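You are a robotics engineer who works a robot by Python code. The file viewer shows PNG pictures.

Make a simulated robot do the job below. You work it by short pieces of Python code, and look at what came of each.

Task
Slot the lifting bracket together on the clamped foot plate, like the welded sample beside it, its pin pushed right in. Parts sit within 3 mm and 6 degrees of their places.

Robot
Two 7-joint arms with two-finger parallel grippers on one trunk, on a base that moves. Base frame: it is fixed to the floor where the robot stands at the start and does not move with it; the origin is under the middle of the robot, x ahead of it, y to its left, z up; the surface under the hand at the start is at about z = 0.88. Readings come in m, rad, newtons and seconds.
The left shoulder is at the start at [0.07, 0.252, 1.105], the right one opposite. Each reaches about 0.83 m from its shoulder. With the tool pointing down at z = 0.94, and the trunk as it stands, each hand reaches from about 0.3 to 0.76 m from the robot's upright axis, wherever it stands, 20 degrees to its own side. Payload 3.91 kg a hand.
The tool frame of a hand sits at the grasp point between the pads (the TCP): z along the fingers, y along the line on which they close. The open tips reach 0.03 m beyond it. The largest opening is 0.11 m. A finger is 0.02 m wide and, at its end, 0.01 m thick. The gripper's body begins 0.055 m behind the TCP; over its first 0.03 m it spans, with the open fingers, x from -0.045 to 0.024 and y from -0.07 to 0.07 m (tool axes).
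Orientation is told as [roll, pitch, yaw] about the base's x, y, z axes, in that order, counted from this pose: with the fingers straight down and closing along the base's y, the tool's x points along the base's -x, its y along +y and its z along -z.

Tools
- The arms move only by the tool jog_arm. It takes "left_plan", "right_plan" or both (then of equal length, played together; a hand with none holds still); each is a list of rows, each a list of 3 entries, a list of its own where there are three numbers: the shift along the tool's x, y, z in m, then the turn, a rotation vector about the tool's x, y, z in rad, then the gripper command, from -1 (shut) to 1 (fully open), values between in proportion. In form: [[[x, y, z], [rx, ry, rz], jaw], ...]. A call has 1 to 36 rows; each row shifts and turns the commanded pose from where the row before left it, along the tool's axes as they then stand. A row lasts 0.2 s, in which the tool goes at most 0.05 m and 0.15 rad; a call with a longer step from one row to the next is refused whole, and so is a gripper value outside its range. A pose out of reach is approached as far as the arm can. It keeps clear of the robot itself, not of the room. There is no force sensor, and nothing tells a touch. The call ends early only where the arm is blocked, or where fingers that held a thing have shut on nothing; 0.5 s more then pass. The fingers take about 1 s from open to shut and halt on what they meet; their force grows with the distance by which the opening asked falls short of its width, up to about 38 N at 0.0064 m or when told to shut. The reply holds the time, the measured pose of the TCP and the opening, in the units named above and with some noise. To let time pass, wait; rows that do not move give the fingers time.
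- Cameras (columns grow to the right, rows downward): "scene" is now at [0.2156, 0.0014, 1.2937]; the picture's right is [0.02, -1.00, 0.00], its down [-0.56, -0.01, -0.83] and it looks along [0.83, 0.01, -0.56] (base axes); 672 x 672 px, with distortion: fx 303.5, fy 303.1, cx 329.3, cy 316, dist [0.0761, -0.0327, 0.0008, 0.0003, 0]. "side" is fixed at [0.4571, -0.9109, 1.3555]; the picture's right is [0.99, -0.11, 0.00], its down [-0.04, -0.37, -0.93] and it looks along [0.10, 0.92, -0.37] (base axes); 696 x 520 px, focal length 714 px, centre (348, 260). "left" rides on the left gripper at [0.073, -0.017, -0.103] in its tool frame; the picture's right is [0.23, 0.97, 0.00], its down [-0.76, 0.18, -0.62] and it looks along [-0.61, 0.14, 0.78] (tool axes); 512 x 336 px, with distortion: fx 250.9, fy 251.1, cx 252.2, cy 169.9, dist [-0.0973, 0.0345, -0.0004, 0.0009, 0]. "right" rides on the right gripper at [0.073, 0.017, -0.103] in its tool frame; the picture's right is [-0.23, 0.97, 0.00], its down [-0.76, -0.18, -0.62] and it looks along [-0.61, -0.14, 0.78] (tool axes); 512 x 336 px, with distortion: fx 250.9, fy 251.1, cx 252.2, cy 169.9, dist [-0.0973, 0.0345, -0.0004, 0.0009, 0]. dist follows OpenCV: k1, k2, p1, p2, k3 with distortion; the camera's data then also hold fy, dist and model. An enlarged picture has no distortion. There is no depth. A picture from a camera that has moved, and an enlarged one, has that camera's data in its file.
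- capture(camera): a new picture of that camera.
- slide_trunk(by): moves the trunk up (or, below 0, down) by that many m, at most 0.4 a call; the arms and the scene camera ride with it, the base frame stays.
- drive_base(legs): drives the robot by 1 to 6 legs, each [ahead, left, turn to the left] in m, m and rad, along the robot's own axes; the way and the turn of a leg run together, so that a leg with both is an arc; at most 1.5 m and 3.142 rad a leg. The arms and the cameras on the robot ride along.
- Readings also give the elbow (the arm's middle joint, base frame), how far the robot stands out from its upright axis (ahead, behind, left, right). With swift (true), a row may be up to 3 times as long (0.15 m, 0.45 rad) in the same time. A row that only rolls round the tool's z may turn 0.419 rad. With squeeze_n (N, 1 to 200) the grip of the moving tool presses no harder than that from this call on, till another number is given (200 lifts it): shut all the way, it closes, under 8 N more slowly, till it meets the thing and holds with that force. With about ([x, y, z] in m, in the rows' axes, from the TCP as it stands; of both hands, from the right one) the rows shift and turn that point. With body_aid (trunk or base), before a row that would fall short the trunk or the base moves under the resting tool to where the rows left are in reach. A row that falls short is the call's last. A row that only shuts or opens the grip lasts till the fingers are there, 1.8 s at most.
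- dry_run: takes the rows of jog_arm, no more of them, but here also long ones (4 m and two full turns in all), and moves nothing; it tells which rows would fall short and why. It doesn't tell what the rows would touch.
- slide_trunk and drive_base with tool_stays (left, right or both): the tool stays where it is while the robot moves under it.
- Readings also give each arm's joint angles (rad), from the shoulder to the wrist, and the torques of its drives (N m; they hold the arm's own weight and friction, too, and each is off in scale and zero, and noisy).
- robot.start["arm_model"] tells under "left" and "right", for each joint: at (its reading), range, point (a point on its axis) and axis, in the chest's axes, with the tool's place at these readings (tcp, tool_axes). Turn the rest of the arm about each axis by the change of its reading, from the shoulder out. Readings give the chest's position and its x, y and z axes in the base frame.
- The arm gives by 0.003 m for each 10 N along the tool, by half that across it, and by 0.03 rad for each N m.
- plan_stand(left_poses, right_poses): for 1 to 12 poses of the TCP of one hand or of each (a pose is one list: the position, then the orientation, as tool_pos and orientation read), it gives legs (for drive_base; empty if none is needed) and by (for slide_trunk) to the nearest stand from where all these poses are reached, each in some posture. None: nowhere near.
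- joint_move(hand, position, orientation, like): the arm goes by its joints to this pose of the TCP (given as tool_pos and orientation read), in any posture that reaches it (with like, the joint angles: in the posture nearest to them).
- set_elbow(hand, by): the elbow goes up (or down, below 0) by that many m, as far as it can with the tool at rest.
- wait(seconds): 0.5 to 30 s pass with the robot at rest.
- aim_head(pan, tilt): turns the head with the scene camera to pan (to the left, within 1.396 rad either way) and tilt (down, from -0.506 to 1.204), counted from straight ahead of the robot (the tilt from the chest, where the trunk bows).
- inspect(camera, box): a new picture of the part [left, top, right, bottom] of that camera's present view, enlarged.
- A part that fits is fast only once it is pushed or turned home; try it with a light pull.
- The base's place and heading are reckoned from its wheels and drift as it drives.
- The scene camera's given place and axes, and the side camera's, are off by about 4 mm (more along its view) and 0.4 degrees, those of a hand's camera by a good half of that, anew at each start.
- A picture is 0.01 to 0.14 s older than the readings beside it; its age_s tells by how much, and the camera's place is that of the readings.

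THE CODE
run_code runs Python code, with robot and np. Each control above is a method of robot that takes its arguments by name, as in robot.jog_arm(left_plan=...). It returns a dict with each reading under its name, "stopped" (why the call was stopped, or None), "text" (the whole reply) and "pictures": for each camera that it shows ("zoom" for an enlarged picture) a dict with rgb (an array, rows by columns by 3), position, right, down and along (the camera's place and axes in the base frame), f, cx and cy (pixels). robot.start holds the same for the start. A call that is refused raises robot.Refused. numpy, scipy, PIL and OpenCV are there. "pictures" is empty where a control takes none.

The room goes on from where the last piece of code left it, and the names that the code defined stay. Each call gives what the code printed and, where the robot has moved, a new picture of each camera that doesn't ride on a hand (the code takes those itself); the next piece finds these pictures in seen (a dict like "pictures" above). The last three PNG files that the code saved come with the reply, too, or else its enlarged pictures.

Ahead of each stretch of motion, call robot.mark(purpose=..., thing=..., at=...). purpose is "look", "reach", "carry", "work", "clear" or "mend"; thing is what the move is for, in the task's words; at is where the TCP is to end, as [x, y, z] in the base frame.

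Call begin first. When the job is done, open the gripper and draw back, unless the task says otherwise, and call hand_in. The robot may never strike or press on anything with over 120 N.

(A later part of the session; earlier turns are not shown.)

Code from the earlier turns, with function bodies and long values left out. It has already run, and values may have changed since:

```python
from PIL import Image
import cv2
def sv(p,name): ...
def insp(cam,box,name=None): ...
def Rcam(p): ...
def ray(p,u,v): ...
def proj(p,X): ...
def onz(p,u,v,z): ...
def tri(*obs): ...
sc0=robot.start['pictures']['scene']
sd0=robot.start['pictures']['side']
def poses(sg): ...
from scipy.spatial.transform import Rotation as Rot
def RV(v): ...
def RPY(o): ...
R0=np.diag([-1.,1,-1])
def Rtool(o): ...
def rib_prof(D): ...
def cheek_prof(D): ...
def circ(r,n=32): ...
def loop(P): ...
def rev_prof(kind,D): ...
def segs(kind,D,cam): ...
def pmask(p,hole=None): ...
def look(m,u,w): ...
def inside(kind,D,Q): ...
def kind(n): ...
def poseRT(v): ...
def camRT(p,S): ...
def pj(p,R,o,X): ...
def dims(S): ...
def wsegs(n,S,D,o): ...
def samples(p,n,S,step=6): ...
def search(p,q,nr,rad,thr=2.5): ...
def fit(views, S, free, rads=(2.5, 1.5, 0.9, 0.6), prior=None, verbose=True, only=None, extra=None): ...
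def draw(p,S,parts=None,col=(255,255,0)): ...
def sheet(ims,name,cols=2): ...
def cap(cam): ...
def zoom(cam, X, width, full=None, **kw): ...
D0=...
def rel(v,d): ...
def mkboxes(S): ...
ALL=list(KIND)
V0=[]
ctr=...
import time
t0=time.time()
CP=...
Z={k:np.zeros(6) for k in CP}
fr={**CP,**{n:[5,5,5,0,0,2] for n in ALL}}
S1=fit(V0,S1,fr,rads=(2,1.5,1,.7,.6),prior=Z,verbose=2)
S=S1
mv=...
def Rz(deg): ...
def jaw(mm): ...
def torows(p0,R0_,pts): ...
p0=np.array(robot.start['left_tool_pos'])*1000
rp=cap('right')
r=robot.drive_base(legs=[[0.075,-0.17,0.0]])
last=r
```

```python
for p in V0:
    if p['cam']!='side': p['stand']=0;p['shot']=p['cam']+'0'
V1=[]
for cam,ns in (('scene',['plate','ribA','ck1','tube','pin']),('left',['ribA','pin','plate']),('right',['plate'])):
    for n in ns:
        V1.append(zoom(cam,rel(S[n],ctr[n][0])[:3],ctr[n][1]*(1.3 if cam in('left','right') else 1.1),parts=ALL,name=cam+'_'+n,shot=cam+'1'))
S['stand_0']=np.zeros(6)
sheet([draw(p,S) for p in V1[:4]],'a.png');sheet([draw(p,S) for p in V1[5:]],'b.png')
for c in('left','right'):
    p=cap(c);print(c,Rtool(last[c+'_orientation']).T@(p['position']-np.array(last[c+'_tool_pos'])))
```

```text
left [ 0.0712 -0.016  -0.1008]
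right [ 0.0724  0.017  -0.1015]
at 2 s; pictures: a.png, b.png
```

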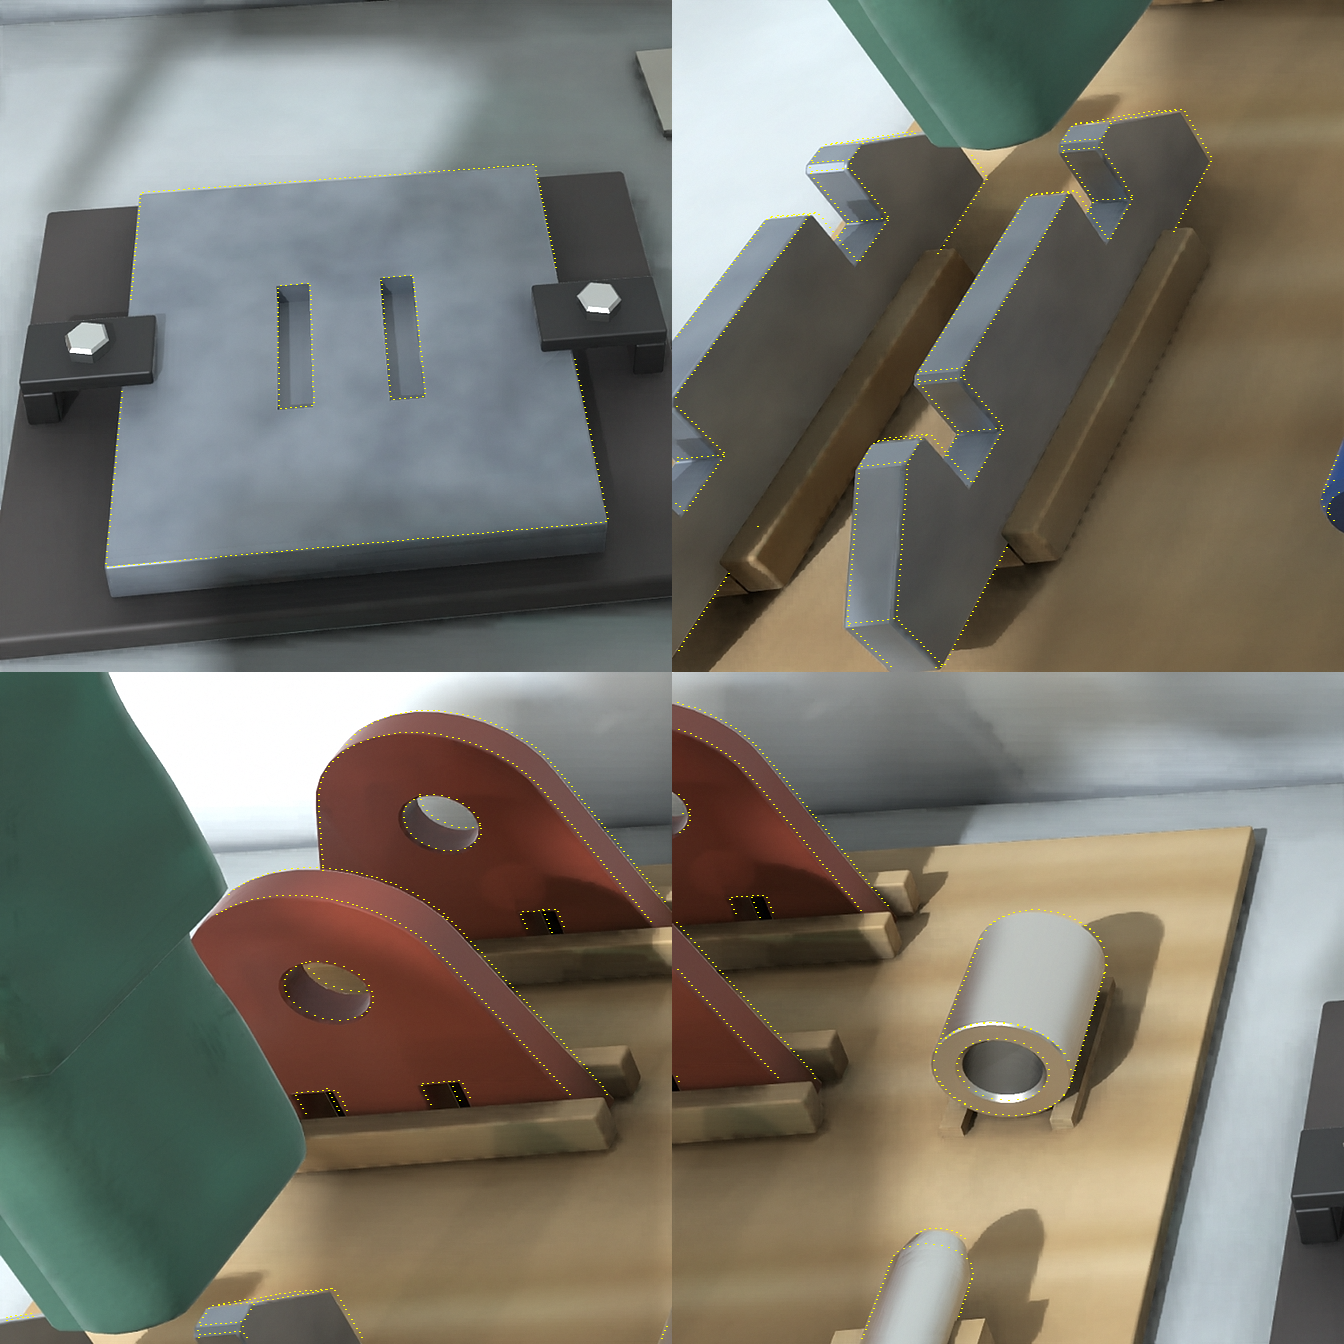

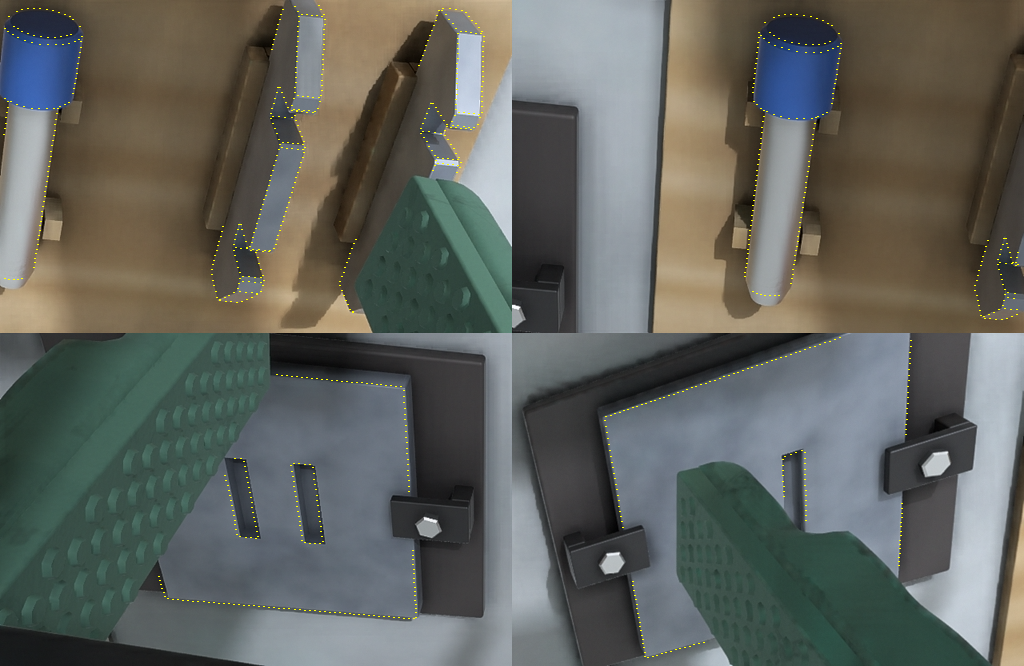

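```python
for c in('left','right','scene'):
    p=cap(c);print(c,p['position'],p['right'],p['along'])
fr['stand_0']=[3,3,0,0,0,.3];Z['stand_0']=np.zeros(6)
S2=fit(V0+V1,S,fr,rads=(1.5,1,.7,.6),prior=Z,verbose=2)
fr2=dict(fr)
for c in('left','right','scene'):
    for i in'01': fr2['shot_'+c+i]=[.5,.5,.5,.05,.05,.05];Z['shot_'+c+i]=np.zeros(6);S2['shot_'+c+i]=np.zeros(6)
S3=fit(V0+V1,S2,fr2,rads=(.7,.6),prior=Z,verbose=1)
```

```text
left [0.3147 0.0107 1.3   ] [-0.2247  0.9744 -0.0003] [ 0.6062  0.1396 -0.7829]
right [ 0.4111 -0.2739  1.3128] [0.2287 0.9735 0.0006] [ 0.6074 -0.1422 -0.7815]
scene [ 0.288  -0.1597  1.2938] [ 0.0148 -0.9999  0.0006] [ 0.8287  0.012  -0.5595]
[('scene_plate', 'plate', 338, 0.29), ('scene_ribA', 'ribA', 337, 0.42), ('scene_ribA', 'ribB', 308, 0.38), ('scene_ribA', 'ck1', 9, 0.35), ('scene_ribA', 'pin', 19, 0.28), ('scene_ck1', 'ribA', 100, 0.3), ('scene_ck1', 'ribB', 91, 0.34), ('scene_ck1', 'ck1', 207, 0.33), ('scene_ck1', 'ck2', 172, 0.3), ('scene_ck1', 'tube', 33, 0.64), ('scene_tube', 'ribA', 22, 0.39), ('scene_tube', 'ck1', 79, 0.26), ('scene_tube', 'ck2', 93, 0.16), ('scene_tube', 'tube', 150, 0.29), ('scene_tube', 'pin', 55, 0.37), ('scene_pin', 'ribA', 27, 0.2), ('scene_pin', 'ck1', 21, 0.22), ('scene_pin', 'tube', 88, 0.42), ('scene_pin', 'pin', 188, 0.26), ('side_plate', 'plate', 324, 0.39), ('side_plate', 'tube', 8, 0.27), ('side_plate', 'pin', 9, 0.18), ('side_ribA', 'ribA', 337, 0.32), ('side_ribA', 'ribB', 276, 0.43), ('side_ribA', 'pin', 162, 0.12), ('side_ck1', 'ribA', 60, 0.23), ('side_ck1', 'ribB', 19, 0.2), ('side_ck1', 'ck1', 184, 0.33), ('side_ck1', 'ck2', 187, 0.26), ('side_ck1', 'tube', 108, 0.16), ('side_ck1', 'pin', 26, 0.24), ('side_tube', 'plate', 49, 0.08), ('side_tube', 'ck1', 94, 0.31), ('side_tube', 'ck2', 86,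 0.23), ('side_tube', 'tube', 166, 0.19), ('side_tube', 'pin', 11, 0.08), ('side_pin', 'plate', 39, 0.25), ('side_pin', 'ribA', 297, 0.35), ('side_pin', 'ribB', 31, 0.5), ('side_pin', 'pin', 182, 0.12), ('left_ribA', 'ribA', 177, 0.34), ('left_ribA', 'ribB', 202, 0.62), ('left_ribA', 'pin', 95, 1.09), ('left_ribB', 'ribA', 174, 0.32), ('left_ribB', 'ribB', 201, 0.56), ('right_plate', 'plate', 212, 0.08), ('right_ribA', 'ribA', 203, 0.29), ('right_ribA', 'ribB', 195, 0.23), ('right_ribA', 'pin', 56, 0.19), ('scene_plate', 'plate', 341, 0.32), ('scene_ribA', 'ribA', 406, 0.47), ('scene_ribA', 'ribB', 240, 0.36), ('scene_ribA', 'pin', 21, 0.29), ('scene_ck1', 'ribA', 71, 0.54), ('scene_ck1', 'ribB', 10, 0.74), ('scene_ck1', 'ck1', 197, 0.37), ('scene_ck1', 'ck2', 194, 0.5), ('scene_tube', 'ck1', 52, 0.35), ('scene_tube', 'ck2', 99, 0.53), ('scene_tube', 'tube', 195, 0.29), ('scene_tube', 'pin', 45, 0.36), ('scene_pin', 'ribA', 40, 0.67), ('scene_pin', 'tube', 17, 0.41), ('scene_pin', 'pin', 230, 0.19), ('left_ribA', 'ribA', 189, 0.27), ('left_ribA', 'ribB', 132, 0.35), ('left_ribA', 'pin', 87, 0.34), ('left_pin', 'ribA', 56, 0.2), ('left_pin', 'pin', 117, 0.4), ('left_plate', 'plate', 159, 0.19), ('right_plate', 'plate', 105, 0.96)]
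cam_scene [-2.55  1.04 -5.08  0.06  0.08  0.26] +- [1.24 1.18 1.49 0.03 0.1  0.07]
cam_side [-3.74 -4.11 11.19 -0.28  0.25  0.21] +- [2.02 1.36 2.66 0.03 0.11 0.05]
cam_left [-3.43 -0.02 -0.9  -0.17  0.05 -0.  ] +- [1.25 1.23 1.47 0.07 0.08 0.09]
cam_right [-1.78  1.16 -0.15  0.04  0.21 -0.07] +- [1.34 1.28 1.41 0.07 0.09 0.1 ]
plate [ 631.93 -115.21  909.35    0.      0.      6.54] +- [1.29 1.23 1.37 0.   0.   0.12]
ribA [511.14 154.98 901.9    0.25   0.     6.69] +- [1.33 1.33 1.38 0.07 0.   0.12]
ribB [504.37 214.1  901.78   0.16   0.     6.68] +- [1.38 1.41 1.38 0.08 0.   0.12]
ck1 [656.42 191.69 892.99   0.     0.06   6.71] +- [1.44 1.43 1.34 0.   0.09 0.14]
ck2 [730.29 200.27 892.97   0.     0.01   6.53] +- [1.53 1.49 1.34 0.   0.09 0.14]
tube [679.52  78.66 912.63   0.    -0.18   6.52] +- [1.38 1.32 1.37 0.   0.12 0.16]
pin [502.32  58.18 913.45   0.    -0.     6.59] +- [1.26 1.22 1.36 0.   0.06 0.12]
stand_0 [-0.56  0.4   0.    0.    0.    0.04] +- [0.39 0.5  0.   0.   0.   0.01]
{'rL': 65.26, 'rH': 43.21, 'rhs': 21.44, 'rxt': 44.06, 'ra': 24.32, 'rb': 37.2, 'rhn': 21.28, 'rc': 1.45, 'rT': 9.65, 'cW': 52.11, 'chc': 58.94, 'cR': 33.59, 'csa': 11.19, 'csb': 22.21, 'csd': 23.22, 'chb': 4.9, 'cT': 11.35, 'cr': 10.67, 'fL': 74.31, 'fW': 69.21, 'sL': 50.44, 'sW': 10.52, 'sY': 16.8, 'tL': 48.04, 'tR': 18.76, 'tr': 12.11, 'tc': 0.29, 'pHL': 27.79, 'pHR': 14.87, 'pc': 2.01, 'pr': 9.8, 'pL': 91.2, 'pTL': 7.15, 'ptr': 6.89}
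cam_scene [-2.81  1.35 -5.34  0.08  0.05  0.22] +- [1.29 1.23 1.54 0.05 0.1  0.08]
cam_side [-2.6  -4.04  9.32 -0.3   0.21  0.19] +- [2.09 1.4  2.69 0.04 0.11 0.05]
cam_left [-2.6  -0.53  0.12 -0.21  0.02  0.  ] +- [1.29 1.26 1.5  0.08 0.09 0.1 ]
cam_right [-0.88  1.   -0.32  0.02  0.19 -0.08] +- [1.37 1.32 1.46 0.08 0.1  0.11]
plate [ 632.79 -115.06  908.53    0.      0.      6.6 ] +- [1.3  1.25 1.37 0.   0.   0.12]
ribA [511.49 155.52 901.06   0.22   0.     6.72] +- [1.34 1.34 1.39 0.07 0.   0.12]
ribB [504.63 214.64 901.     0.12   0.     6.73] +- [1.39 1.42 1.39 0.08 0.   0.13]
ck1 [657.09 192.5  892.2    0.     0.06   6.77] +- [1.45 1.44 1.34 0.   0.09 0.14]
ck2 [731.15 201.19 892.17   0.     0.02   6.57] +- [1.54 1.51 1.35 0.   0.09 0.14]
tube [680.4   79.27 911.76   0.    -0.04   6.58] +- [1.39 1.33 1.37 0.   0.12 0.16]
pin [502.69  58.56 912.64   0.     0.01   6.65] +- [1.28 1.24 1.37 0.   0.06 0.12]
stand_0 [-0.02 -0.24  0.    0.    0.    0.06] +- [0.59 0.75 0.   0.   0.   0.05]
shot_left0 [ 0.63  0.11 -0.6   0.03  0.02  0.  ] +- [0.43 0.43 0.4  0.04 0.04 0.04]
shot_left1 [-0.61 -0.24  0.58 -0.03 -0.03  0.  ] +- [0.43 0.43 0.4  0.04 0.04 0.04]
shot_right0 [-0.37 -0.23  0.04 -0.    0.02  0.02] +- [0.44 0.44 0.43 0.04 0.04 0.05]
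shot_right1 [ 0.39  0.19 -0.01  0.01 -0.02 -0.01] +- [0.44 0.44 0.43 0.05 0.05 0.05]
shot_scene0 [-0.25  0.11  0.03  0.03  0.02  0.01] +- [0.42 0.43 0.38 0.04 0.04 0.04]
shot_scene1 [ 0.21 -0.07 -0.02 -0.02 -0.02 -0.01] +- [0.42 0.43 0.38 0.04 0.04 0.04]
{'rL': 65.41, 'rH': 43.31, 'rhs': 21.48, 'rxt': 44.14, 'ra': 24.38, 'rb': 37.25, 'rhn': 21.34, 'rc': 1.45, 'rT': 9.65, 'cW': 52.46, 'chc': 58.96, 'cR': 33.65, 'csa': 11.23, 'csb': 22.28, 'csd': 23.16, 'chb': 4.02, 'cT': 11.37, 'cr': 10.68, 'fL': 74.47, 'fW': 69.37, 'sL': 50.44, 'sW': 10.53, 'sY': 16.83, 'tL': 48.25, 'tR': 18.86, 'tr': 11.96, 'tc': 0.46, 'pHL': 27.85, 'pHR': 14.9, 'pc': 2.03, 'pr': 9.82, 'pL': 91.45, 'pTL': 7.18, 'ptr': 6.91}
at 2 s; pictures: none, as the robot has not moved
```

```python
S=S3;BOXES=mkboxes(S);MAP={k:v.copy() for k,v in S.items()}
mv2=r'''
AM=robot.start['arm_model']['left']
def fk(q):
    p=np.array(AM['tcp']);R=np.array(AM['tool_axes']).T
    for i in range(6,-1,-1):
        a=np.array(AM['axis'][i]);Q=RV(a/np.linalg.norm(a)*(q[i]-AM['at'][i]));c=np.array(AM['point'][i]);p=c+Q@(p-c);R=Q@R
    return p*1000,R
def eul(R): return Rot.from_matrix(R@R0).as_euler('xyz',degrees=True)
def path(way,v=40.,v0=12.,v1=8.,acc=14.,blend=40.):
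    # way: list of (pos mm, R, opening mm); rounded corners, eased speed (mm per row)
    from scipy.spatial.transform import Slerp
    W=[(CMD['p'],CMD['R'],CMD['j'])]+[(np.array(p,float),R,j) for p,R,j in way]
    P=np.array([w[0] for w in W]);n=len(W)
    ang=np.array([Rot.from_matrix(W[i][1].T@W[i+1][1]).magnitude() for i in range(n-1)])
    L=np.maximum(np.linalg.norm(np.diff(P,axis=0),axis=1),1e-3)
    A=np.c_[P,np.arange(n)];pts=[A[0]]
    for i in range(1,n-1):
        a=A[i]+(A[i-1]-A[i])*min(blend/L[i-1],.5);b=A[i]+(A[i+1]-A[i])*min(blend/L[i],.5)
        pts+=list(np.linspace(pts[-1],a,20)[1:]);t=np.linspace(0,1,20)[1:,None]
        pts+=list((1-t)**2*a+2*t*(1-t)*A[i]+t*t*b)
    pts+=list(np.linspace(pts[-1],A[-1],20)[1:]);pts=np.array(pts)
    ca=np.interp(pts[:,3],np.arange(n),np.r_[0,np.cumsum(ang)])
    s=np.r_[0,np.cumsum(np.maximum(np.linalg.norm(np.diff(pts[:,:3],axis=0),axis=1),np.diff(ca)/.14*max(v,20))+1e-9)]
    g=np.linspace(0,s[-1],400);sp=np.minimum(v,np.minimum(np.sqrt(v0**2/4+2*acc*g),np.sqrt(v1**2/4+2*acc*.6*(s[-1]-g))))
    tt=np.r_[0,np.cumsum(np.diff(g)/(.5*(sp[1:]+sp[:-1])))];N=max(1,int(np.ceil(tt[-1])))
    ss=np.interp(np.linspace(0,tt[-1],N+1)[1:],tt,g);o=np.stack([np.interp(ss,s,pts[:,k]) for k in range(4)],1)
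    sl=Slerp(np.arange(n),Rot.from_matrix([w[1] for w in W]))
    return [(q[:3],sl(min(q[3],n-1)).as_matrix(),float(np.interp(q[3],np.arange(n),[w[2] for w in W]))) for q in o]
LOG=[]
def run(pts,**kw):
    global last
    r=robot.jog_arm(left_plan=torows(CMD['p'],CMD['R'],pts),**kw);last=r
    CMD.update(p=np.array(pts[-1][0],float),R=pts[-1][1],j=pts[-1][2]);LOG.append((dict(CMD),{k:v for k,v in r.items() if k!='pictures'}))
    p,R=fk(r['left_joint angles'])
    print('rows',len(pts),'t',r['t'],'stopped',r['stopped'],'open',r['left_gripper_width'])
    print(' cmd',CMD['p'].round(1),eul(CMD['R']).round(2),' read',np.array(r['left_tool_pos'])*1000,np.degrees(r['left_orientation']).round(2))
    print(' fk ',(CH[0]+CH[1]@p).round(1),eul(CH[1]@R).round(2),'chest',r['chest position'],r['chest axes'][0],r['trunk travel left (down, up)'],r['robot x, y, heading'])
    print(' q',r['left_joint angles'],'tq',r['left_joint torques'])
    if r['stopped']: print(r['text'])
    return r
def go(way,squeeze_n=None,**kw): return run(path(way,**kw),**({'squeeze_n':squeeze_n} if squeeze_n else {}))
def grip(j,**kw): return run([(CMD['p'],CMD['R'],j)],**kw)
'''
exec(mv2)
CH=(np.array([126.0,-160.4,1115.0]),np.array(last['chest axes']).T)
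p,R=fk(last['left_joint angles']);print(CH[0]+CH[1]@p,eul(CH[1]@R))
CMD=dict(p=np.array([386.8,26.8,1198.8]),R=Rz(-0.11),j=110.)
YAW=6.65
robot.mark(purpose='reach',thing='first rib',at=[0.5115,0.1555,0.952])
pts=path([([511.5,155.5,1050],Rz(YAW),36),([511.5,155.5,992],Rz(YAW),36)])
print(robot.dry_run(left_plan=torows(CMD['p'],CMD['R'],pts))['text'])
r=run(pts)
print(r['pictures'].keys())
H=cap('left');H['parts']=ALL
a=zoom('scene',[511,155,960],150,parts=ALL);b=zoom('side',[511,155,960],150,parts=ALL)
sheet([draw(a,S),draw(b,S)],'a.png');Image.fromarray(draw(H,S)).resize((1024,672),Image.BICUBIC).save('b.png')
```

```text
[ 387.6584   26.2773 1199.3146] [ 0.0096 -0.0759 -0.1432]
every row is in reach
rows 11 t 4.8 stopped None open 0.0365
 cmd [511.5 155.5 992. ] [0.   0.   6.65]  read [513.8 154.8 990.7] [0.29 0.11 6.53]
 fk  [514.2 155.3 991.5] [ 0.18 -0.02  6.47] chest [0.1254, -0.1625, 1.1155] [0.8712, -0.0016, -0.4909] [-0.369, 0.145] [0.072, -0.1608, -0.003]
 q [2.244, 1.136, -1.518, 2.053, 1.721, -1.717, 1.044] tq [9.52, -3.09, 7.69, -0.66, 0.1, 0.0, 0.12]
dict_keys([])
at 5 s; pictures: scene, side, a.png, b.png
```

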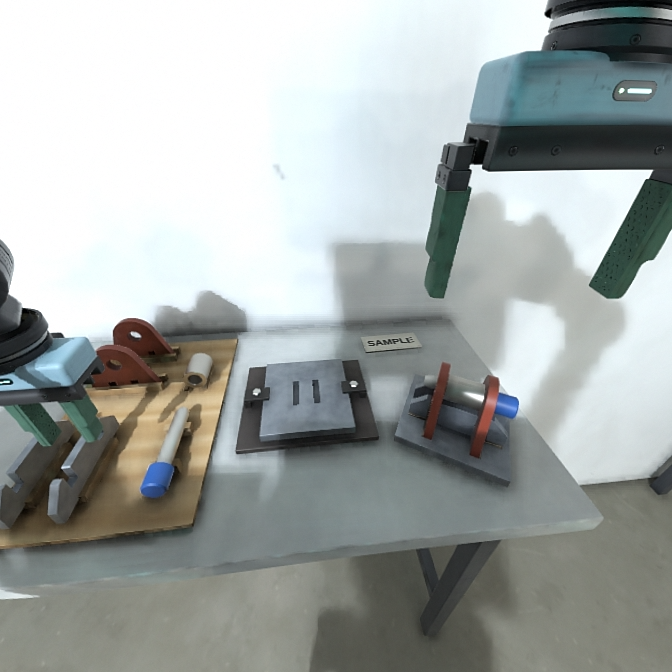

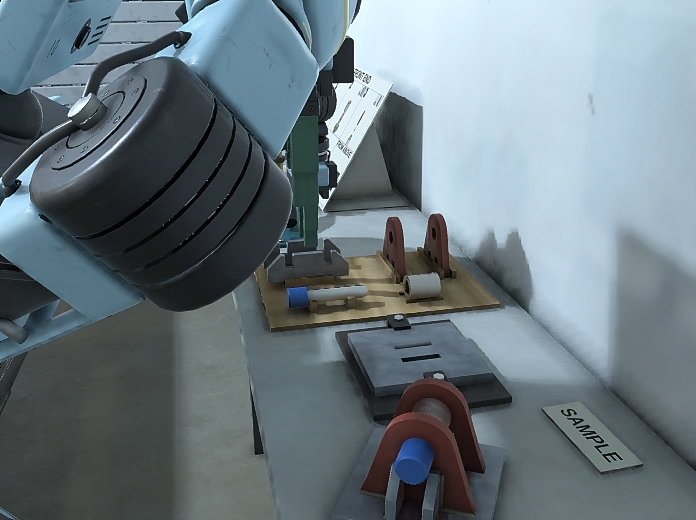

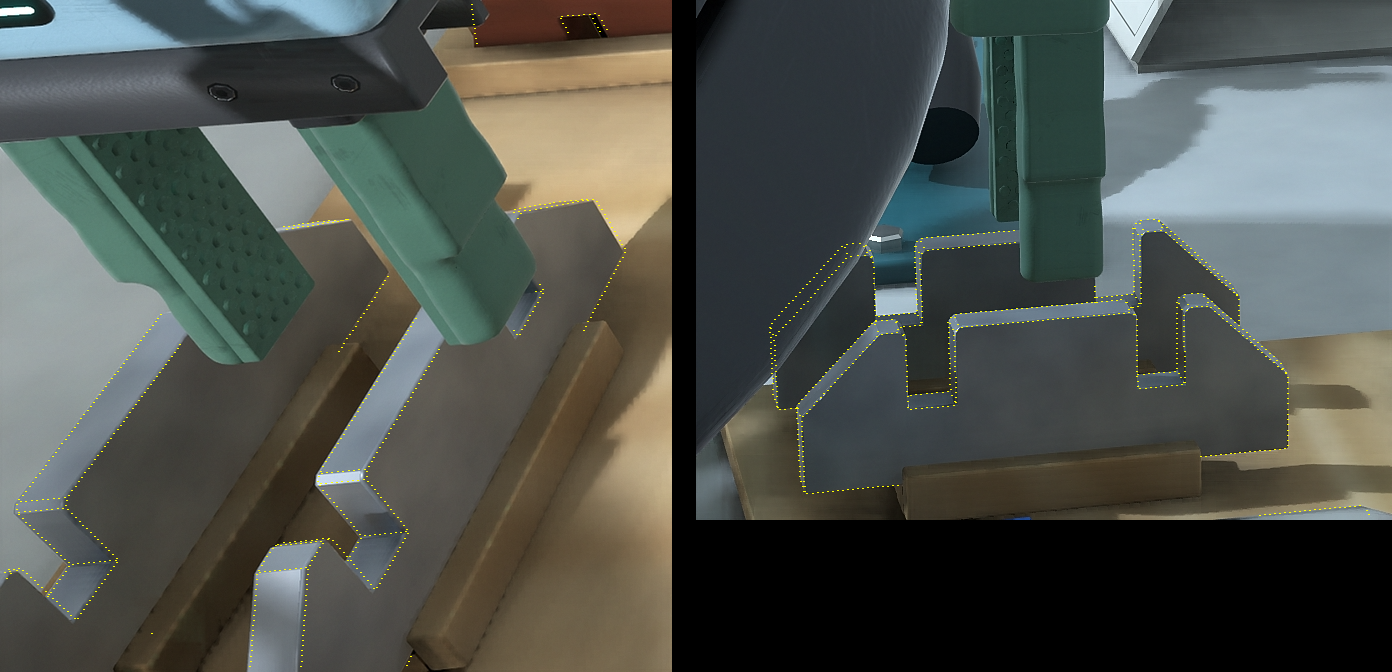

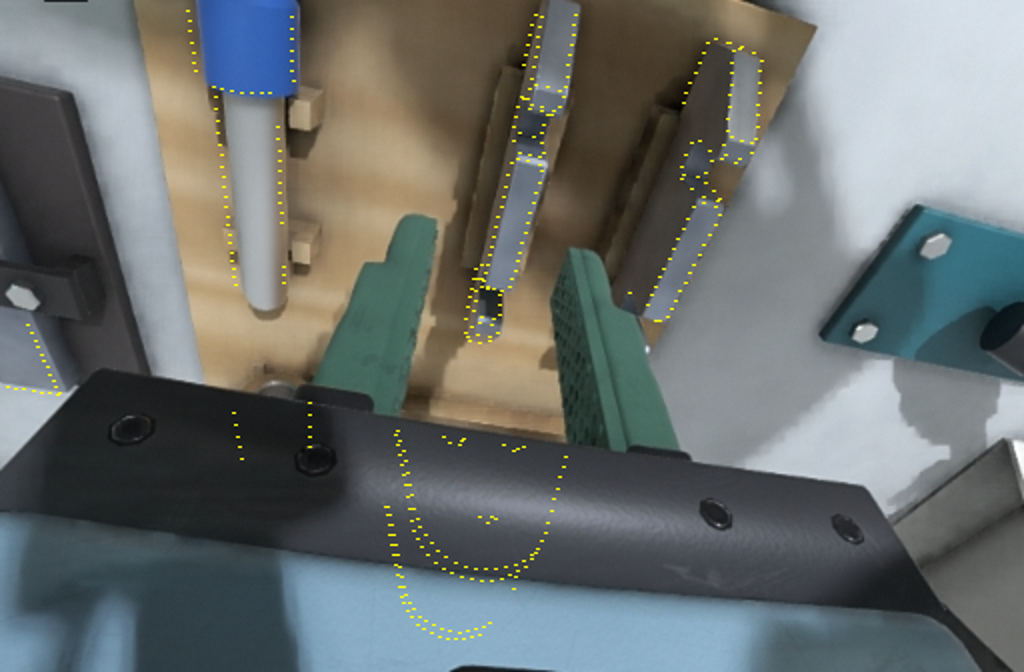

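```python
BODY=np.array([[0,226],[46,178],[146,189],[190,193],[348,221],[436,238],[476,300],[512,325],[512,336],[0,336]])
def handmask(z,full):
    pts=[]
    B=np.concatenate([np.linspace(a,b,6) for a,b in zip(BODY,np.roll(BODY,-1,0))])
    for u,v in B:
        o,d=ray(full,u,v);pts.append(proj(z,o+d)[0])
    z['mask']=[np.clip(pts,-5000,5000)];return z
def hz(box,full,**kw):
    p=insp('left',box);p['cam']='left';p.update(kw);return handmask(p,full)
def newshot(S,tag,cams=('left','scene')):
    for c in cams: S['shot_'+c+tag]=np.zeros(6);Z['shot_'+c+tag]=np.zeros(6)
SH=[.9,.9,.9,.07,.07,.07]
V2=[hz([180,0,420,158],H,parts=ALL,shot='left2',name='h2a'),hz([0,0,256,168],H,parts=ALL,shot='left2',name='h2b'),
 zoom('scene',S['plate'][:3],200,parts=['plate'],shot='scene2'),zoom('scene',rel(S['pin'],[30,0,0])[:3],160,parts=['pin'],shot='scene2'),a]
a['shot']='scene2';a['parts']=['ribA','ribB']
newshot(S,'2')
for k in S:
    if k.startswith('shot_'): fr2[k]=SH
S=fit(V2,S,{k:SH for k in('shot_left2','shot_scene2')},rads=(3,2,1),prior=Z)
S=fit(V0+V1+V2,S,fr2,rads=(.8,.6),prior=Z,verbose=1)
F=hz([180,85,320,177],H,parts=ALL,shot='left2')
sheet([draw(p,S) for p in V2[:2]],'a.png');Image.fromarray(draw(F,S)).resize((1024,672),Image.BICUBIC).save('b.png');print(F['rgb'].shape)
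```

```text
shot_left2 [-1.25 -1.3   2.19 -0.02 -0.03  0.05] +- [0.18 0.17 0.11 0.05 0.06 0.03]
shot_scene2 [-0.08  0.02 -0.45 -0.02 -0.08 -0.03] +- [0.21 0.21 0.19 0.02 0.03 0.02]
cam_scene [-2.81  1.51 -6.27  0.11  0.08  0.21] +- [1.34 1.29 1.53 0.05 0.1  0.08]
cam_side [-1.73 -3.15  5.48 -0.29  0.19  0.2 ] +- [2.08 1.39 2.46 0.03 0.11 0.05]
cam_left [-1.88 -0.65 -0.91 -0.23  0.02 -0.01] +- [1.28 1.26 1.42 0.08 0.09 0.1 ]
cam_right [-1.29  1.34 -0.86  0.03  0.15 -0.09] +- [1.4  1.37 1.5  0.09 0.1  0.11]
plate [ 633.78 -115.03  907.08    0.      0.      6.59] +- [1.29 1.25 1.33 0.   0.   0.12]
ribA [511.81 156.86 899.64   0.19   0.     6.7 ] +- [1.31 1.27 1.34 0.07 0.   0.12]
ribB [504.89 216.26 899.59   0.19   0.     6.72] +- [1.35 1.32 1.35 0.08 0.   0.12]
ck1 [658.09 193.98 891.     0.     0.08   6.78] +- [1.4  1.35 1.31 0.   0.09 0.13]
ck2 [732.5  202.71 890.97   0.     0.03   6.59] +- [1.46 1.41 1.32 0.   0.09 0.13]
tube [681.58  80.25 910.33   0.    -0.01   6.61] +- [1.35 1.29 1.33 0.   0.12 0.16]
pin [503.    59.48 911.22   0.    -0.     6.64] +- [1.26 1.21 1.33 0.   0.05 0.12]
stand_0 [-0.15  0.53  0.    0.    0.    0.05] +- [0.76 0.86 0.   0.   0.   0.06]
shot_left0 [ 0.93  0.25 -1.17  0.04  0.04 -0.02] +- [0.71 0.71 0.61 0.05 0.06 0.06]
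shot_left1 [-0.55 -0.14  0.26 -0.01 -0.04 -0.01] +- [0.62 0.63 0.59 0.05 0.06 0.05]
shot_right0 [-0.53 -0.38  0.13  0.    0.01  0.03] +- [0.74 0.75 0.7  0.06 0.06 0.06]
shot_right1 [ 0.59  0.16  0.06  0.   -0.01 -0.02] +- [0.74 0.75 0.72 0.06 0.06 0.06]
shot_scene0 [-0.41  0.17  0.03  0.04  0.04  0.02] +- [0.7  0.7  0.55 0.04 0.04 0.06]
shot_scene1 [ 0.25 -0.07  0.17 -0.02  0.01 -0.01] +- [0.58 0.58 0.53 0.04 0.04 0.05]
shot_left2 [-0.38 -0.47  0.91 -0.02 -0.03  0.03] +- [0.64 0.64 0.63 0.06 0.06 0.05]
shot_scene2 [ 0.    0.04 -0.19 -0.02 -0.05 -0.02] +- [0.59 0.59 0.54 0.04 0.05 0.05]
{'rL': 65.73, 'rH': 43.54, 'rhs': 21.61, 'rxt': 44.34, 'ra': 24.48, 'rb': 37.43, 'rhn': 21.44, 'rc': 1.44, 'rT': 9.68, 'cW': 53.12, 'chc': 59.01, 'cR': 33.78, 'csa': 11.3, 'csb': 22.4, 'csd': 23.02, 'chb': 2.65, 'cT': 11.44, 'cr': 10.73, 'fL': 74.83, 'fW': 69.73, 'sL': 50.67, 'sW': 10.58, 'sY': 16.91, 'tL': 48.51, 'tR': 18.97, 'tr': 11.99, 'tc': 0.48, 'pHL': 27.99, 'pHR': 14.97, 'pc': 2.03, 'pr': 9.86, 'pL': 91.88, 'pTL': 7.17, 'ptr': 6.97}
(333, 512, 3)
at 5 s; pictures: a.png, b.png
```

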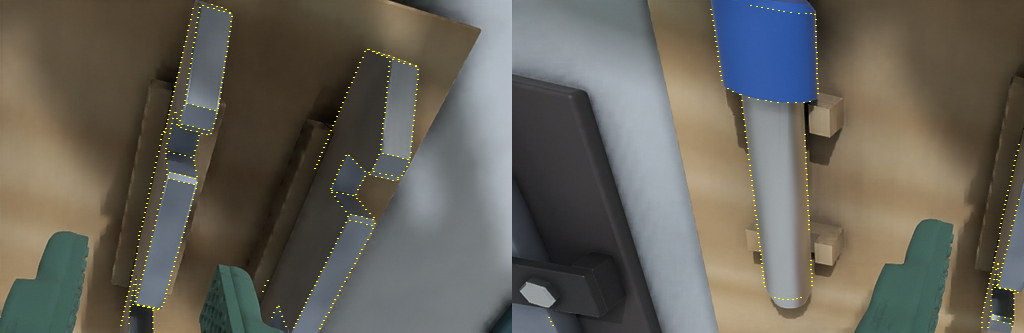

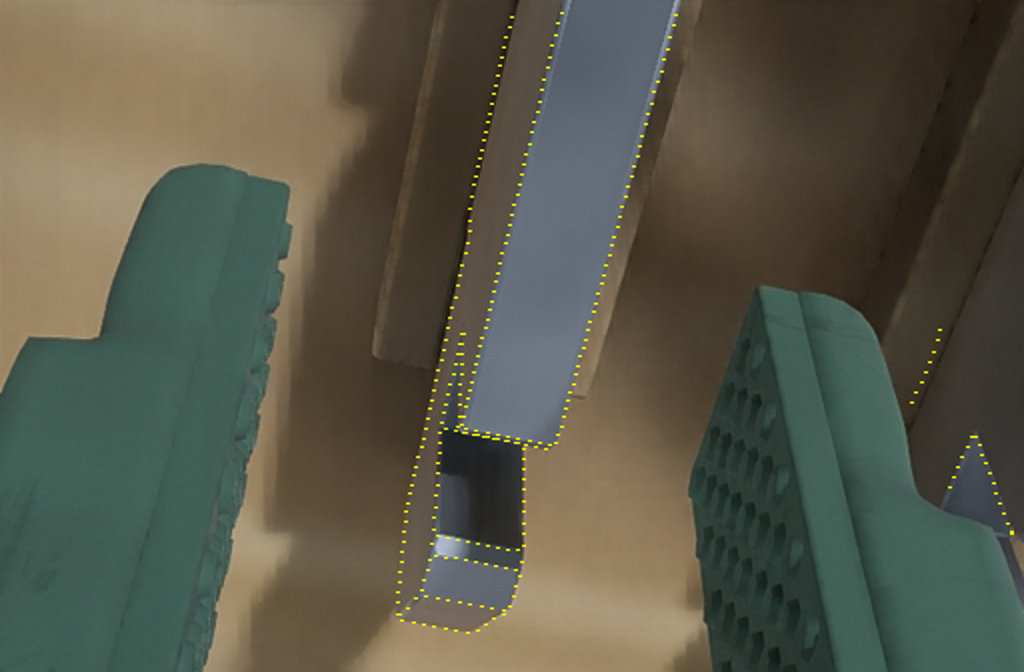

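```python
def rayS(p,u,v,S):
    R,o=camRT(p,S);o0,d=ray(p,u,v);d=R@np.linalg.solve(Rcam(p),d);return o,d/np.linalg.norm(d)
def triS(S,*obs):
    A=np.zeros((3,3));b_=np.zeros(3);rs=[]
    for p,u,v in obs:
        o,d=rayS(p,u,v,S);M=np.eye(3)-np.outer(d,d);A+=M;b_+=M@o;rs.append((o,M))
    X=np.linalg.solve(A,b_);return X,[round(float(np.linalg.norm(M@(X-o))),2) for o,M in rs]
def loc(v,X): R,t=poseRT(v);return R.T@(np.array(X)-t)
ky=333/672
for nm,ob in {'L near':[(F,759/2,286*ky),(a,261,361),(b,304,221)],'L far':[(F,693/2,470*ky),(a,314,286)],'R near':[(F,290/2,185*ky),(a,446,341),(b,324,267)]}.items():
    X,e=triS(S,*ob);print(nm,X,loc(S['ribA'],X),e)
Rc,oc=camRT(F,S);print('cam',oc,loc(S['ribA'],oc))
p0c=V0[10];Rct=Rtool([0,0,0]).T@Rcam(p0c);print(Rct)
print(Rtool(last['left_orientation']).T@Rcam(H), Rtool(last['left_orientation']).T@(H['position']-last['left_tool_pos']))
sheet([cv2.resize(a['rgb'][230:400,200:560],None,fx=3,fy=3,interpolation=cv2.INTER_CUBIC),cv2.resize(b['rgb'][150:320,200:560],None,fx=3,fy=3,interpolation=cv2.INTER_CUBIC)],'a.png',1)
```

```text
L near [501.268  169.2837 964.9947] [-9.0158 13.7881 65.3076] [0.27, 0.3, 0.45]
L far [518.9616 170.7458 965.5424] [ 8.7275 13.177  65.8574] [0.14, 0.14]
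R near [504.831  131.3079 966.3822] [ -9.9094 -24.3391  66.822 ] [0.28, 0.39, 0.19]
cam [ 442.3317  127.6954 1093.8046] [-72.4032 -20.2084 194.2314]
[[ 0.2266 -0.7617 -0.607 ]
 [ 0.9739  0.1769  0.1417]
 [-0.0005 -0.6233  0.782 ]]
[[ 0.2253 -0.7622 -0.6068]
 [ 0.9743  0.176   0.1407]
 [-0.0005 -0.623   0.7823]] [ 0.0732 -0.0158 -0.1018]
at 5 s; pictures: a.png
```

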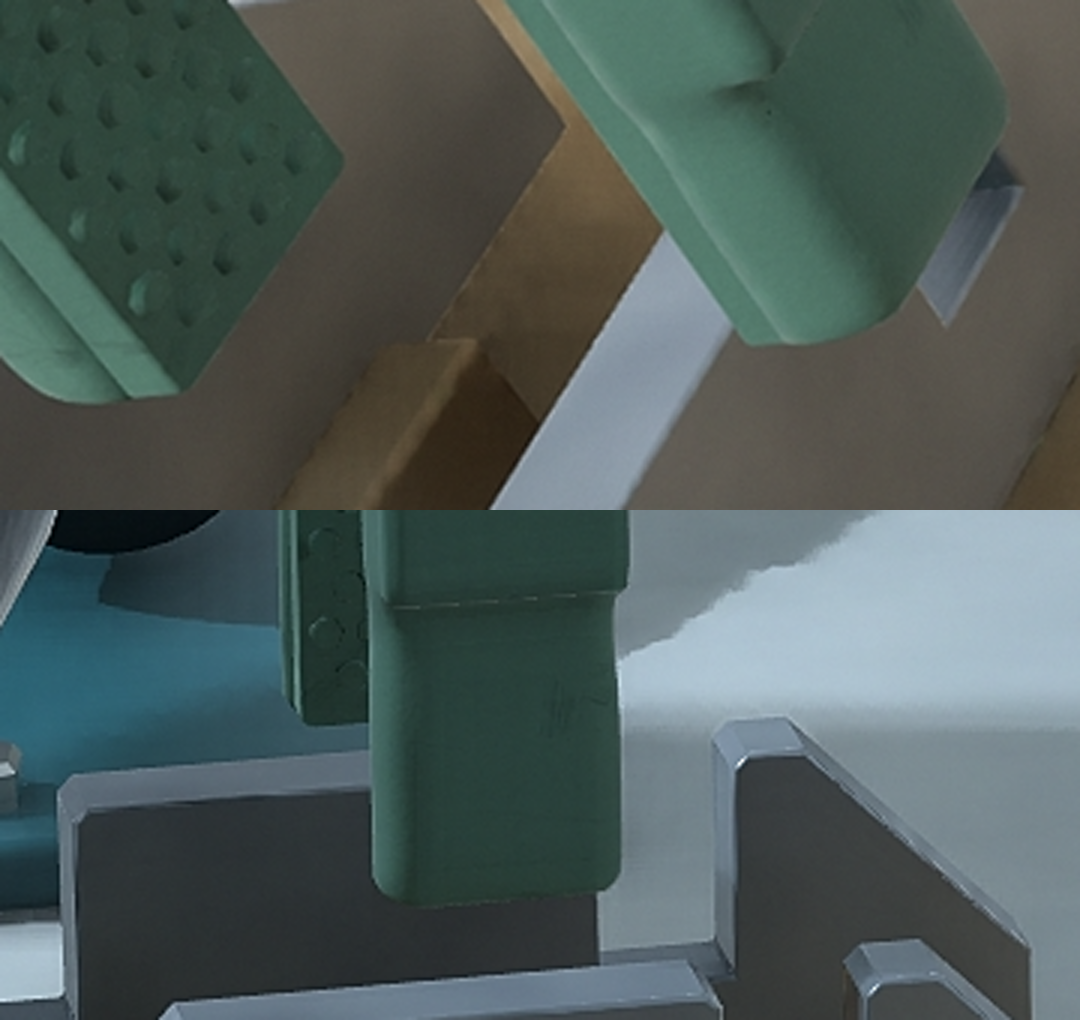

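```python
Z['cam_left']=np.array([1.67,-0.3,2.3,0,0,0]);fr2['cam_left']=[.3,.8,.8,.23,.23,.23]
S=fit(V0+V1+V2,S,fr2,rads=(.7,.6),prior=Z,verbose=1);BOXES=mkboxes(S)
Ln=triS(S,(F,759/2,286*ky),(a,262,360),(b,301,220))[0];Lf=triS(S,(F,691/2,485*ky),(a,315,283))[0];Rn=triS(S,(F,290/2,185*ky),(a,447,345),(b,324,268))[0]
print([loc(S['ribA'],X) for X in(Ln,Lf,Rn)])
u_,_,v_=np.linalg.svd(np.array([[0.226,-0.762,-0.6069],[0.9741,0.1765,0.1412],[0,-0.6232,0.7821]]));RCT=u_@v_
Rc,oc=camRT(F,S);Rt=Rc@(RCT@RV(np.radians(S['cam_left'][3:]))).T
Xtip=(Ln+Rn)/2-Rt[:,0]*9.2
TIPC=Rc.T@(Xtip-oc);RCT2=RCT@RV(np.radians(S['cam_left'][3:]))
def tip(p,S):
    Rc,oc=camRT(p,S);return oc+Rc@TIPC,Rc@RCT2.T
X,Rt=tip(F,S);print('tip',X,eul(Rt),loc(S['ribA'],X),'cam in tool',Rt.T@(oc-X))
```

```text
cam_scene [-5.66  2.46 -4.97  0.1   0.12  0.23] +- [0.92 0.98 1.04 0.05 0.1  0.08]
cam_side [-1.55 -2.25  7.23 -0.29  0.22  0.21] +- [1.97 1.1  2.24 0.03 0.1  0.05]
cam_left [ 1.53 -0.41  1.7  -0.22 -0.03  0.01] +- [0.29 0.71 0.72 0.07 0.09 0.1 ]
cam_right [ 1.09  0.6   0.37  0.04  0.13 -0.06] +- [1.14 1.18 1.09 0.09 0.1  0.11]
plate [ 634.94 -112.33  904.7     0.      0.      6.55] +- [1.   0.87 1.01 0.   0.   0.11]
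ribA [512.9  160.22 897.24   0.18   0.     6.66] +- [0.91 0.73 1.02 0.07 0.   0.12]
ribB [506.   219.73 897.2    0.17   0.     6.68] +- [0.95 0.79 1.03 0.08 0.   0.12]
ck1 [659.5  197.31 888.68   0.     0.08   6.75] +- [1.07 0.88 0.97 0.   0.09 0.13]
ck2 [734.06 206.   888.65   0.     0.03   6.56] +- [1.18 0.98 0.98 0.   0.09 0.13]
tube [682.95  83.32 907.96   0.     0.02   6.58] +- [1.04 0.85 1.01 0.   0.12 0.16]
pin [504.01  62.64 908.84   0.    -0.01   6.59] +- [0.86 0.68 1.   0.   0.05 0.12]
stand_0 [-0.35  0.9   0.    0.    0.    0.05] +- [0.76 0.85 0.   0.   0.   0.06]
shot_left0 [ 0.73 -0.06 -0.88  0.04  0.04 -0.02] +- [0.7  0.7  0.61 0.05 0.06 0.06]
shot_left1 [-0.89 -0.44  0.61 -0.02 -0.03 -0.01] +- [0.61 0.61 0.58 0.05 0.06 0.05]
shot_right0 [-0.44 -0.15  0.04 -0.    0.01  0.03] +- [0.74 0.74 0.7  0.06 0.06 0.06]
shot_right1 [ 0.57  0.29 -0.    0.01 -0.01 -0.01] +- [0.74 0.75 0.71 0.06 0.06 0.06]
shot_scene0 [-0.32  0.29 -0.01  0.03  0.03  0.01] +- [0.7  0.7  0.55 0.04 0.04 0.06]
shot_scene1 [ 0.2  -0.06  0.16 -0.01  0.01 -0.  ] +- [0.58 0.58 0.53 0.04 0.04 0.05]
shot_left2 [-0.02 -0.85  0.77 -0.02 -0.03  0.03] +- [0.61 0.61 0.59 0.06 0.06 0.05]
shot_scene2 [-0.05  0.06 -0.19 -0.01 -0.05 -0.02] +- [0.59 0.59 0.54 0.04 0.05 0.05]
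{'rL': 65.86, 'rH': 43.62, 'rhs': 21.66, 'rxt': 44.42, 'ra': 24.52, 'rb': 37.51, 'rhn': 21.48, 'rc': 1.45, 'rT': 9.7, 'cW': 53.55, 'chc': 59.01, 'cR': 33.85, 'csa': 11.31, 'csb': 22.45, 'csd': 22.95, 'chb': 1.36, 'cT': 11.45, 'cr': 10.74, 'fL': 74.97, 'fW': 69.87, 'sL': 50.77, 'sW': 10.6, 'sY': 16.95, 'tL': 48.61, 'tR': 19.0, 'tr': 12.01, 'tc': 0.49, 'pHL': 28.04, 'pHR': 15.0, 'pc': 2.03, 'pr': 9.88, 'pL': 92.07, 'pTL': 7.19, 'ptr': 6.98}
[array([-9.5115, 13.4333, 66.0363]), array([ 9.9568, 13.5232, 65.95  ]), array([-10.0043, -24.4049,  66.4544])]
tip [513.0112 154.4809 963.449 ] [0.2724 0.1024 6.5187] [-0.5579 -5.5083 66.229 ] cam in tool [  72.1806  -14.6559 -128.2855]
at 5 s; pictures: none, as the robot has not moved
```

```python
TL=28.
OFF={}
def setoff(X,Rt):
    OFF['R']=Rt@CMD['R'].T;OFF['p']=X-Rt[:,2]*TL-CMD['p'];print('OFF',OFF['p'].round(2),Rot.from_matrix(OFF['R']).as_rotvec(degrees=True).round(2))
def aim(X,R,j): return (np.array(X,float)-R[:,2]*TL-OFF['p'],OFF['R'].T@R,j)
setoff(X,Rt)
STATIC=list(ALL);NS=[3]
robot.mark(purpose='reach',thing='first rib',at=[0.5129,0.1602,0.9475])
go([aim([512.9,160.15,946],Rz(6.62),30),aim([512.9,160.15,919.5],Rz(6.62),24)],v=20)
def looksee(S,hand_boxes,parts,fixed=(),free=None,rads=(3,2,1,.6),extra=None,prior=None):
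    NS[0]+=1;tag=str(NS[0]);newshot(S,tag);H=cap('left')
    V=[hz(bx,H,parts=parts,shot='left'+tag,name='h%d'%i) for i,bx in enumerate(hand_boxes)]
    V+=[zoom(c,X,w,parts=ps or parts,name=c,**({'shot':'scene'+tag} if c=='scene' else {})) for c,X,w,ps in fixed]
    fr_={'shot_left'+tag:SH}
    if any(f[0]=='scene' for f in fixed): fr_['shot_scene'+tag]=SH
    S=fit(V,S,{**fr_,**(free or {})},rads=rads,prior={**Z,**(prior or {})},extra=extra)
    return S,V
S,V3=looksee(S,[[150,0,470,210],[0,0,256,168]],['ribA','ribB','pin'])
X,Rt=tip(V3[0],S);print('tip',X,eul(Rt),loc(S['ribA'],X));setoff(X,Rt)
sheet([draw(p,S) for p in V3],'a.png')
```

```text
OFF [ 1.58 -1.15 -0.55] [ 0.26  0.13 -0.13]
rows 4 t 5.9 stopped None open 0.0253
 cmd [511.3 161.3 948.1] [-0.27 -0.1   6.75]  read [512.5 162.8 947.9] [-0.23 -0.23  6.65]
 fk  [513.4 163.  948.6] [-0.23 -0.06  6.75] chest [0.1256, -0.1625, 1.115] [0.8709, -0.0016, -0.4915] [-0.369, 0.145] [0.072, -0.1609, -0.003]
 q [2.189, 1.173, -1.587, 2.075, 1.646, -1.618, 1.023] tq [8.87, -1.69, 8.14, 0.15, 0.12, -0.01, 0.11]
shot_left4 [ 1.99  0.77  1.38 -0.03 -0.05 -0.  ] +- [0.13 0.13 0.09 0.05 0.06 0.03]
tip [512.7365 161.8368 920.278 ] [-0.1476 -0.085   6.7863] [ 0.0221  1.6978 23.0358]
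OFF [1.36 0.61 0.23] [0.12 0.03 0.03]
at 6 s; pictures: scene, side, a.png
```

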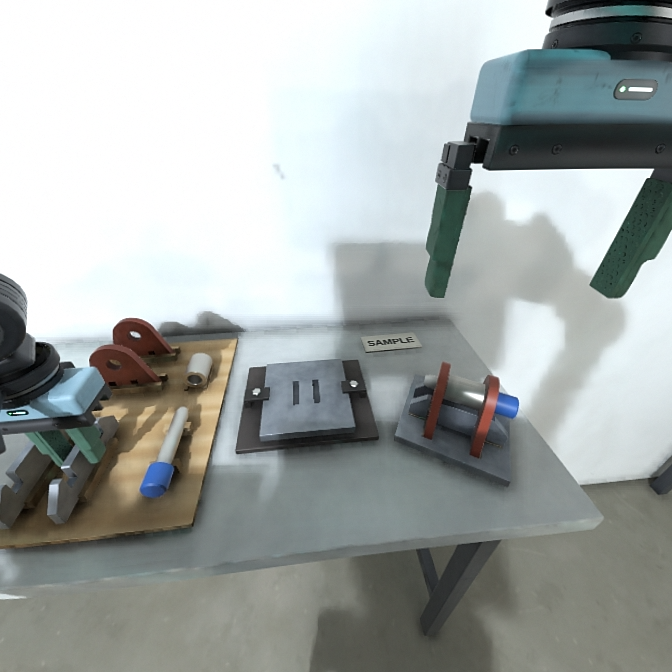

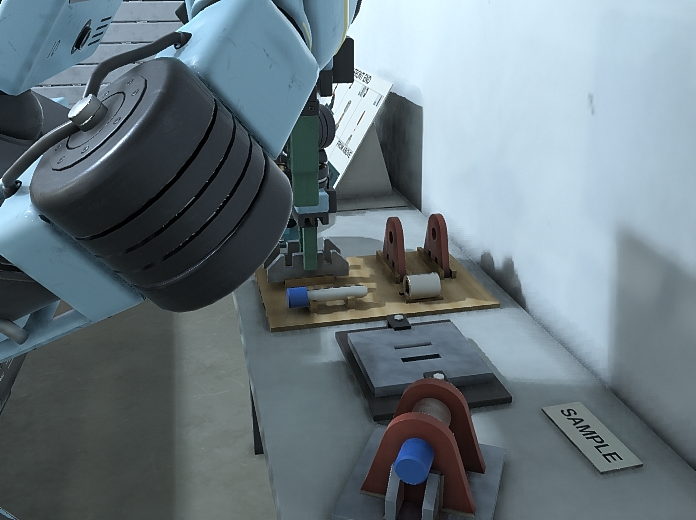

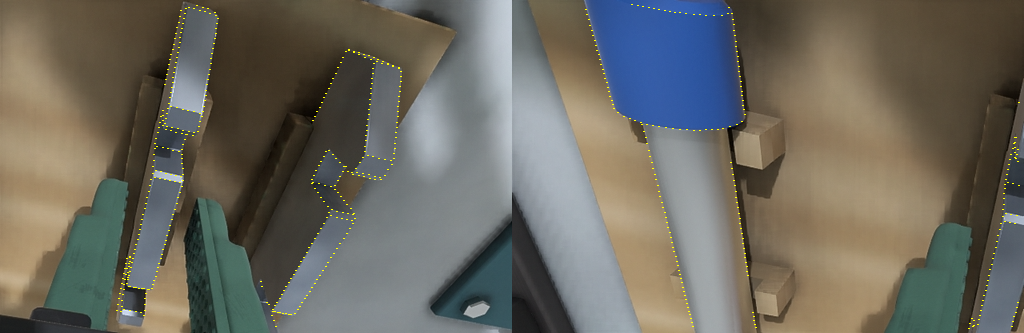

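```python
q=CMD['p']+np.array([0.15,-1.4,0])
run([(q,CMD['R'],14),(q,CMD['R'],0)])
S,V4=looksee(S,[[150,0,470,210],[0,0,256,168]],['ribA','ribB','pin'],fixed=[('side',[511,160,930],150,['ribA'])],free={'ribA':[1,1,1,1,1,1]})
X,Rt=tip(V4[0],S);print('tip',X,eul(Rt),loc(S['ribA'],X));setoff(X,Rt)
sheet([draw(p,S) for p in V4],'a.png')
```

```text
rows 2 t 6.5 stopped None open 0.0098
 cmd [511.5 159.9 948.1] [-0.27 -0.1   6.75]  read [514.1 159.9 946.9] [-0.11 -0.23  6.76]
 fk  [513.3 161.6 948.5] [-0.09 -0.09  6.81] chest [0.1256, -0.1623, 1.1151] [0.8709, -0.0016, -0.4915] [-0.369, 0.145] [0.072, -0.1608, -0.003]
 q [2.187, 1.169, -1.585, 2.077, 1.644, -1.62, 1.03] tq [9.97, -2.85, 7.89, 0.38, 0.28, 0.09, 0.17]
shot_left5 [ 1.03 -0.11  0.07 -0.01 -0.03  0.02] +- [0.14 0.21 0.09 0.06 0.06 0.04]
ribA [512.74 160.25 897.33  -0.09   0.03   6.72] +- [0.05 0.15 0.07 0.19 0.08 0.13]
tip [512.769  160.3417 920.2081] [-0.0282 -0.0956  6.7968] [ 0.0269  0.0504 22.883 ]
OFF [1.25 0.45 0.16] [0.24 0.04 0.05]
at 7 s; pictures: scene, side, a.png
```

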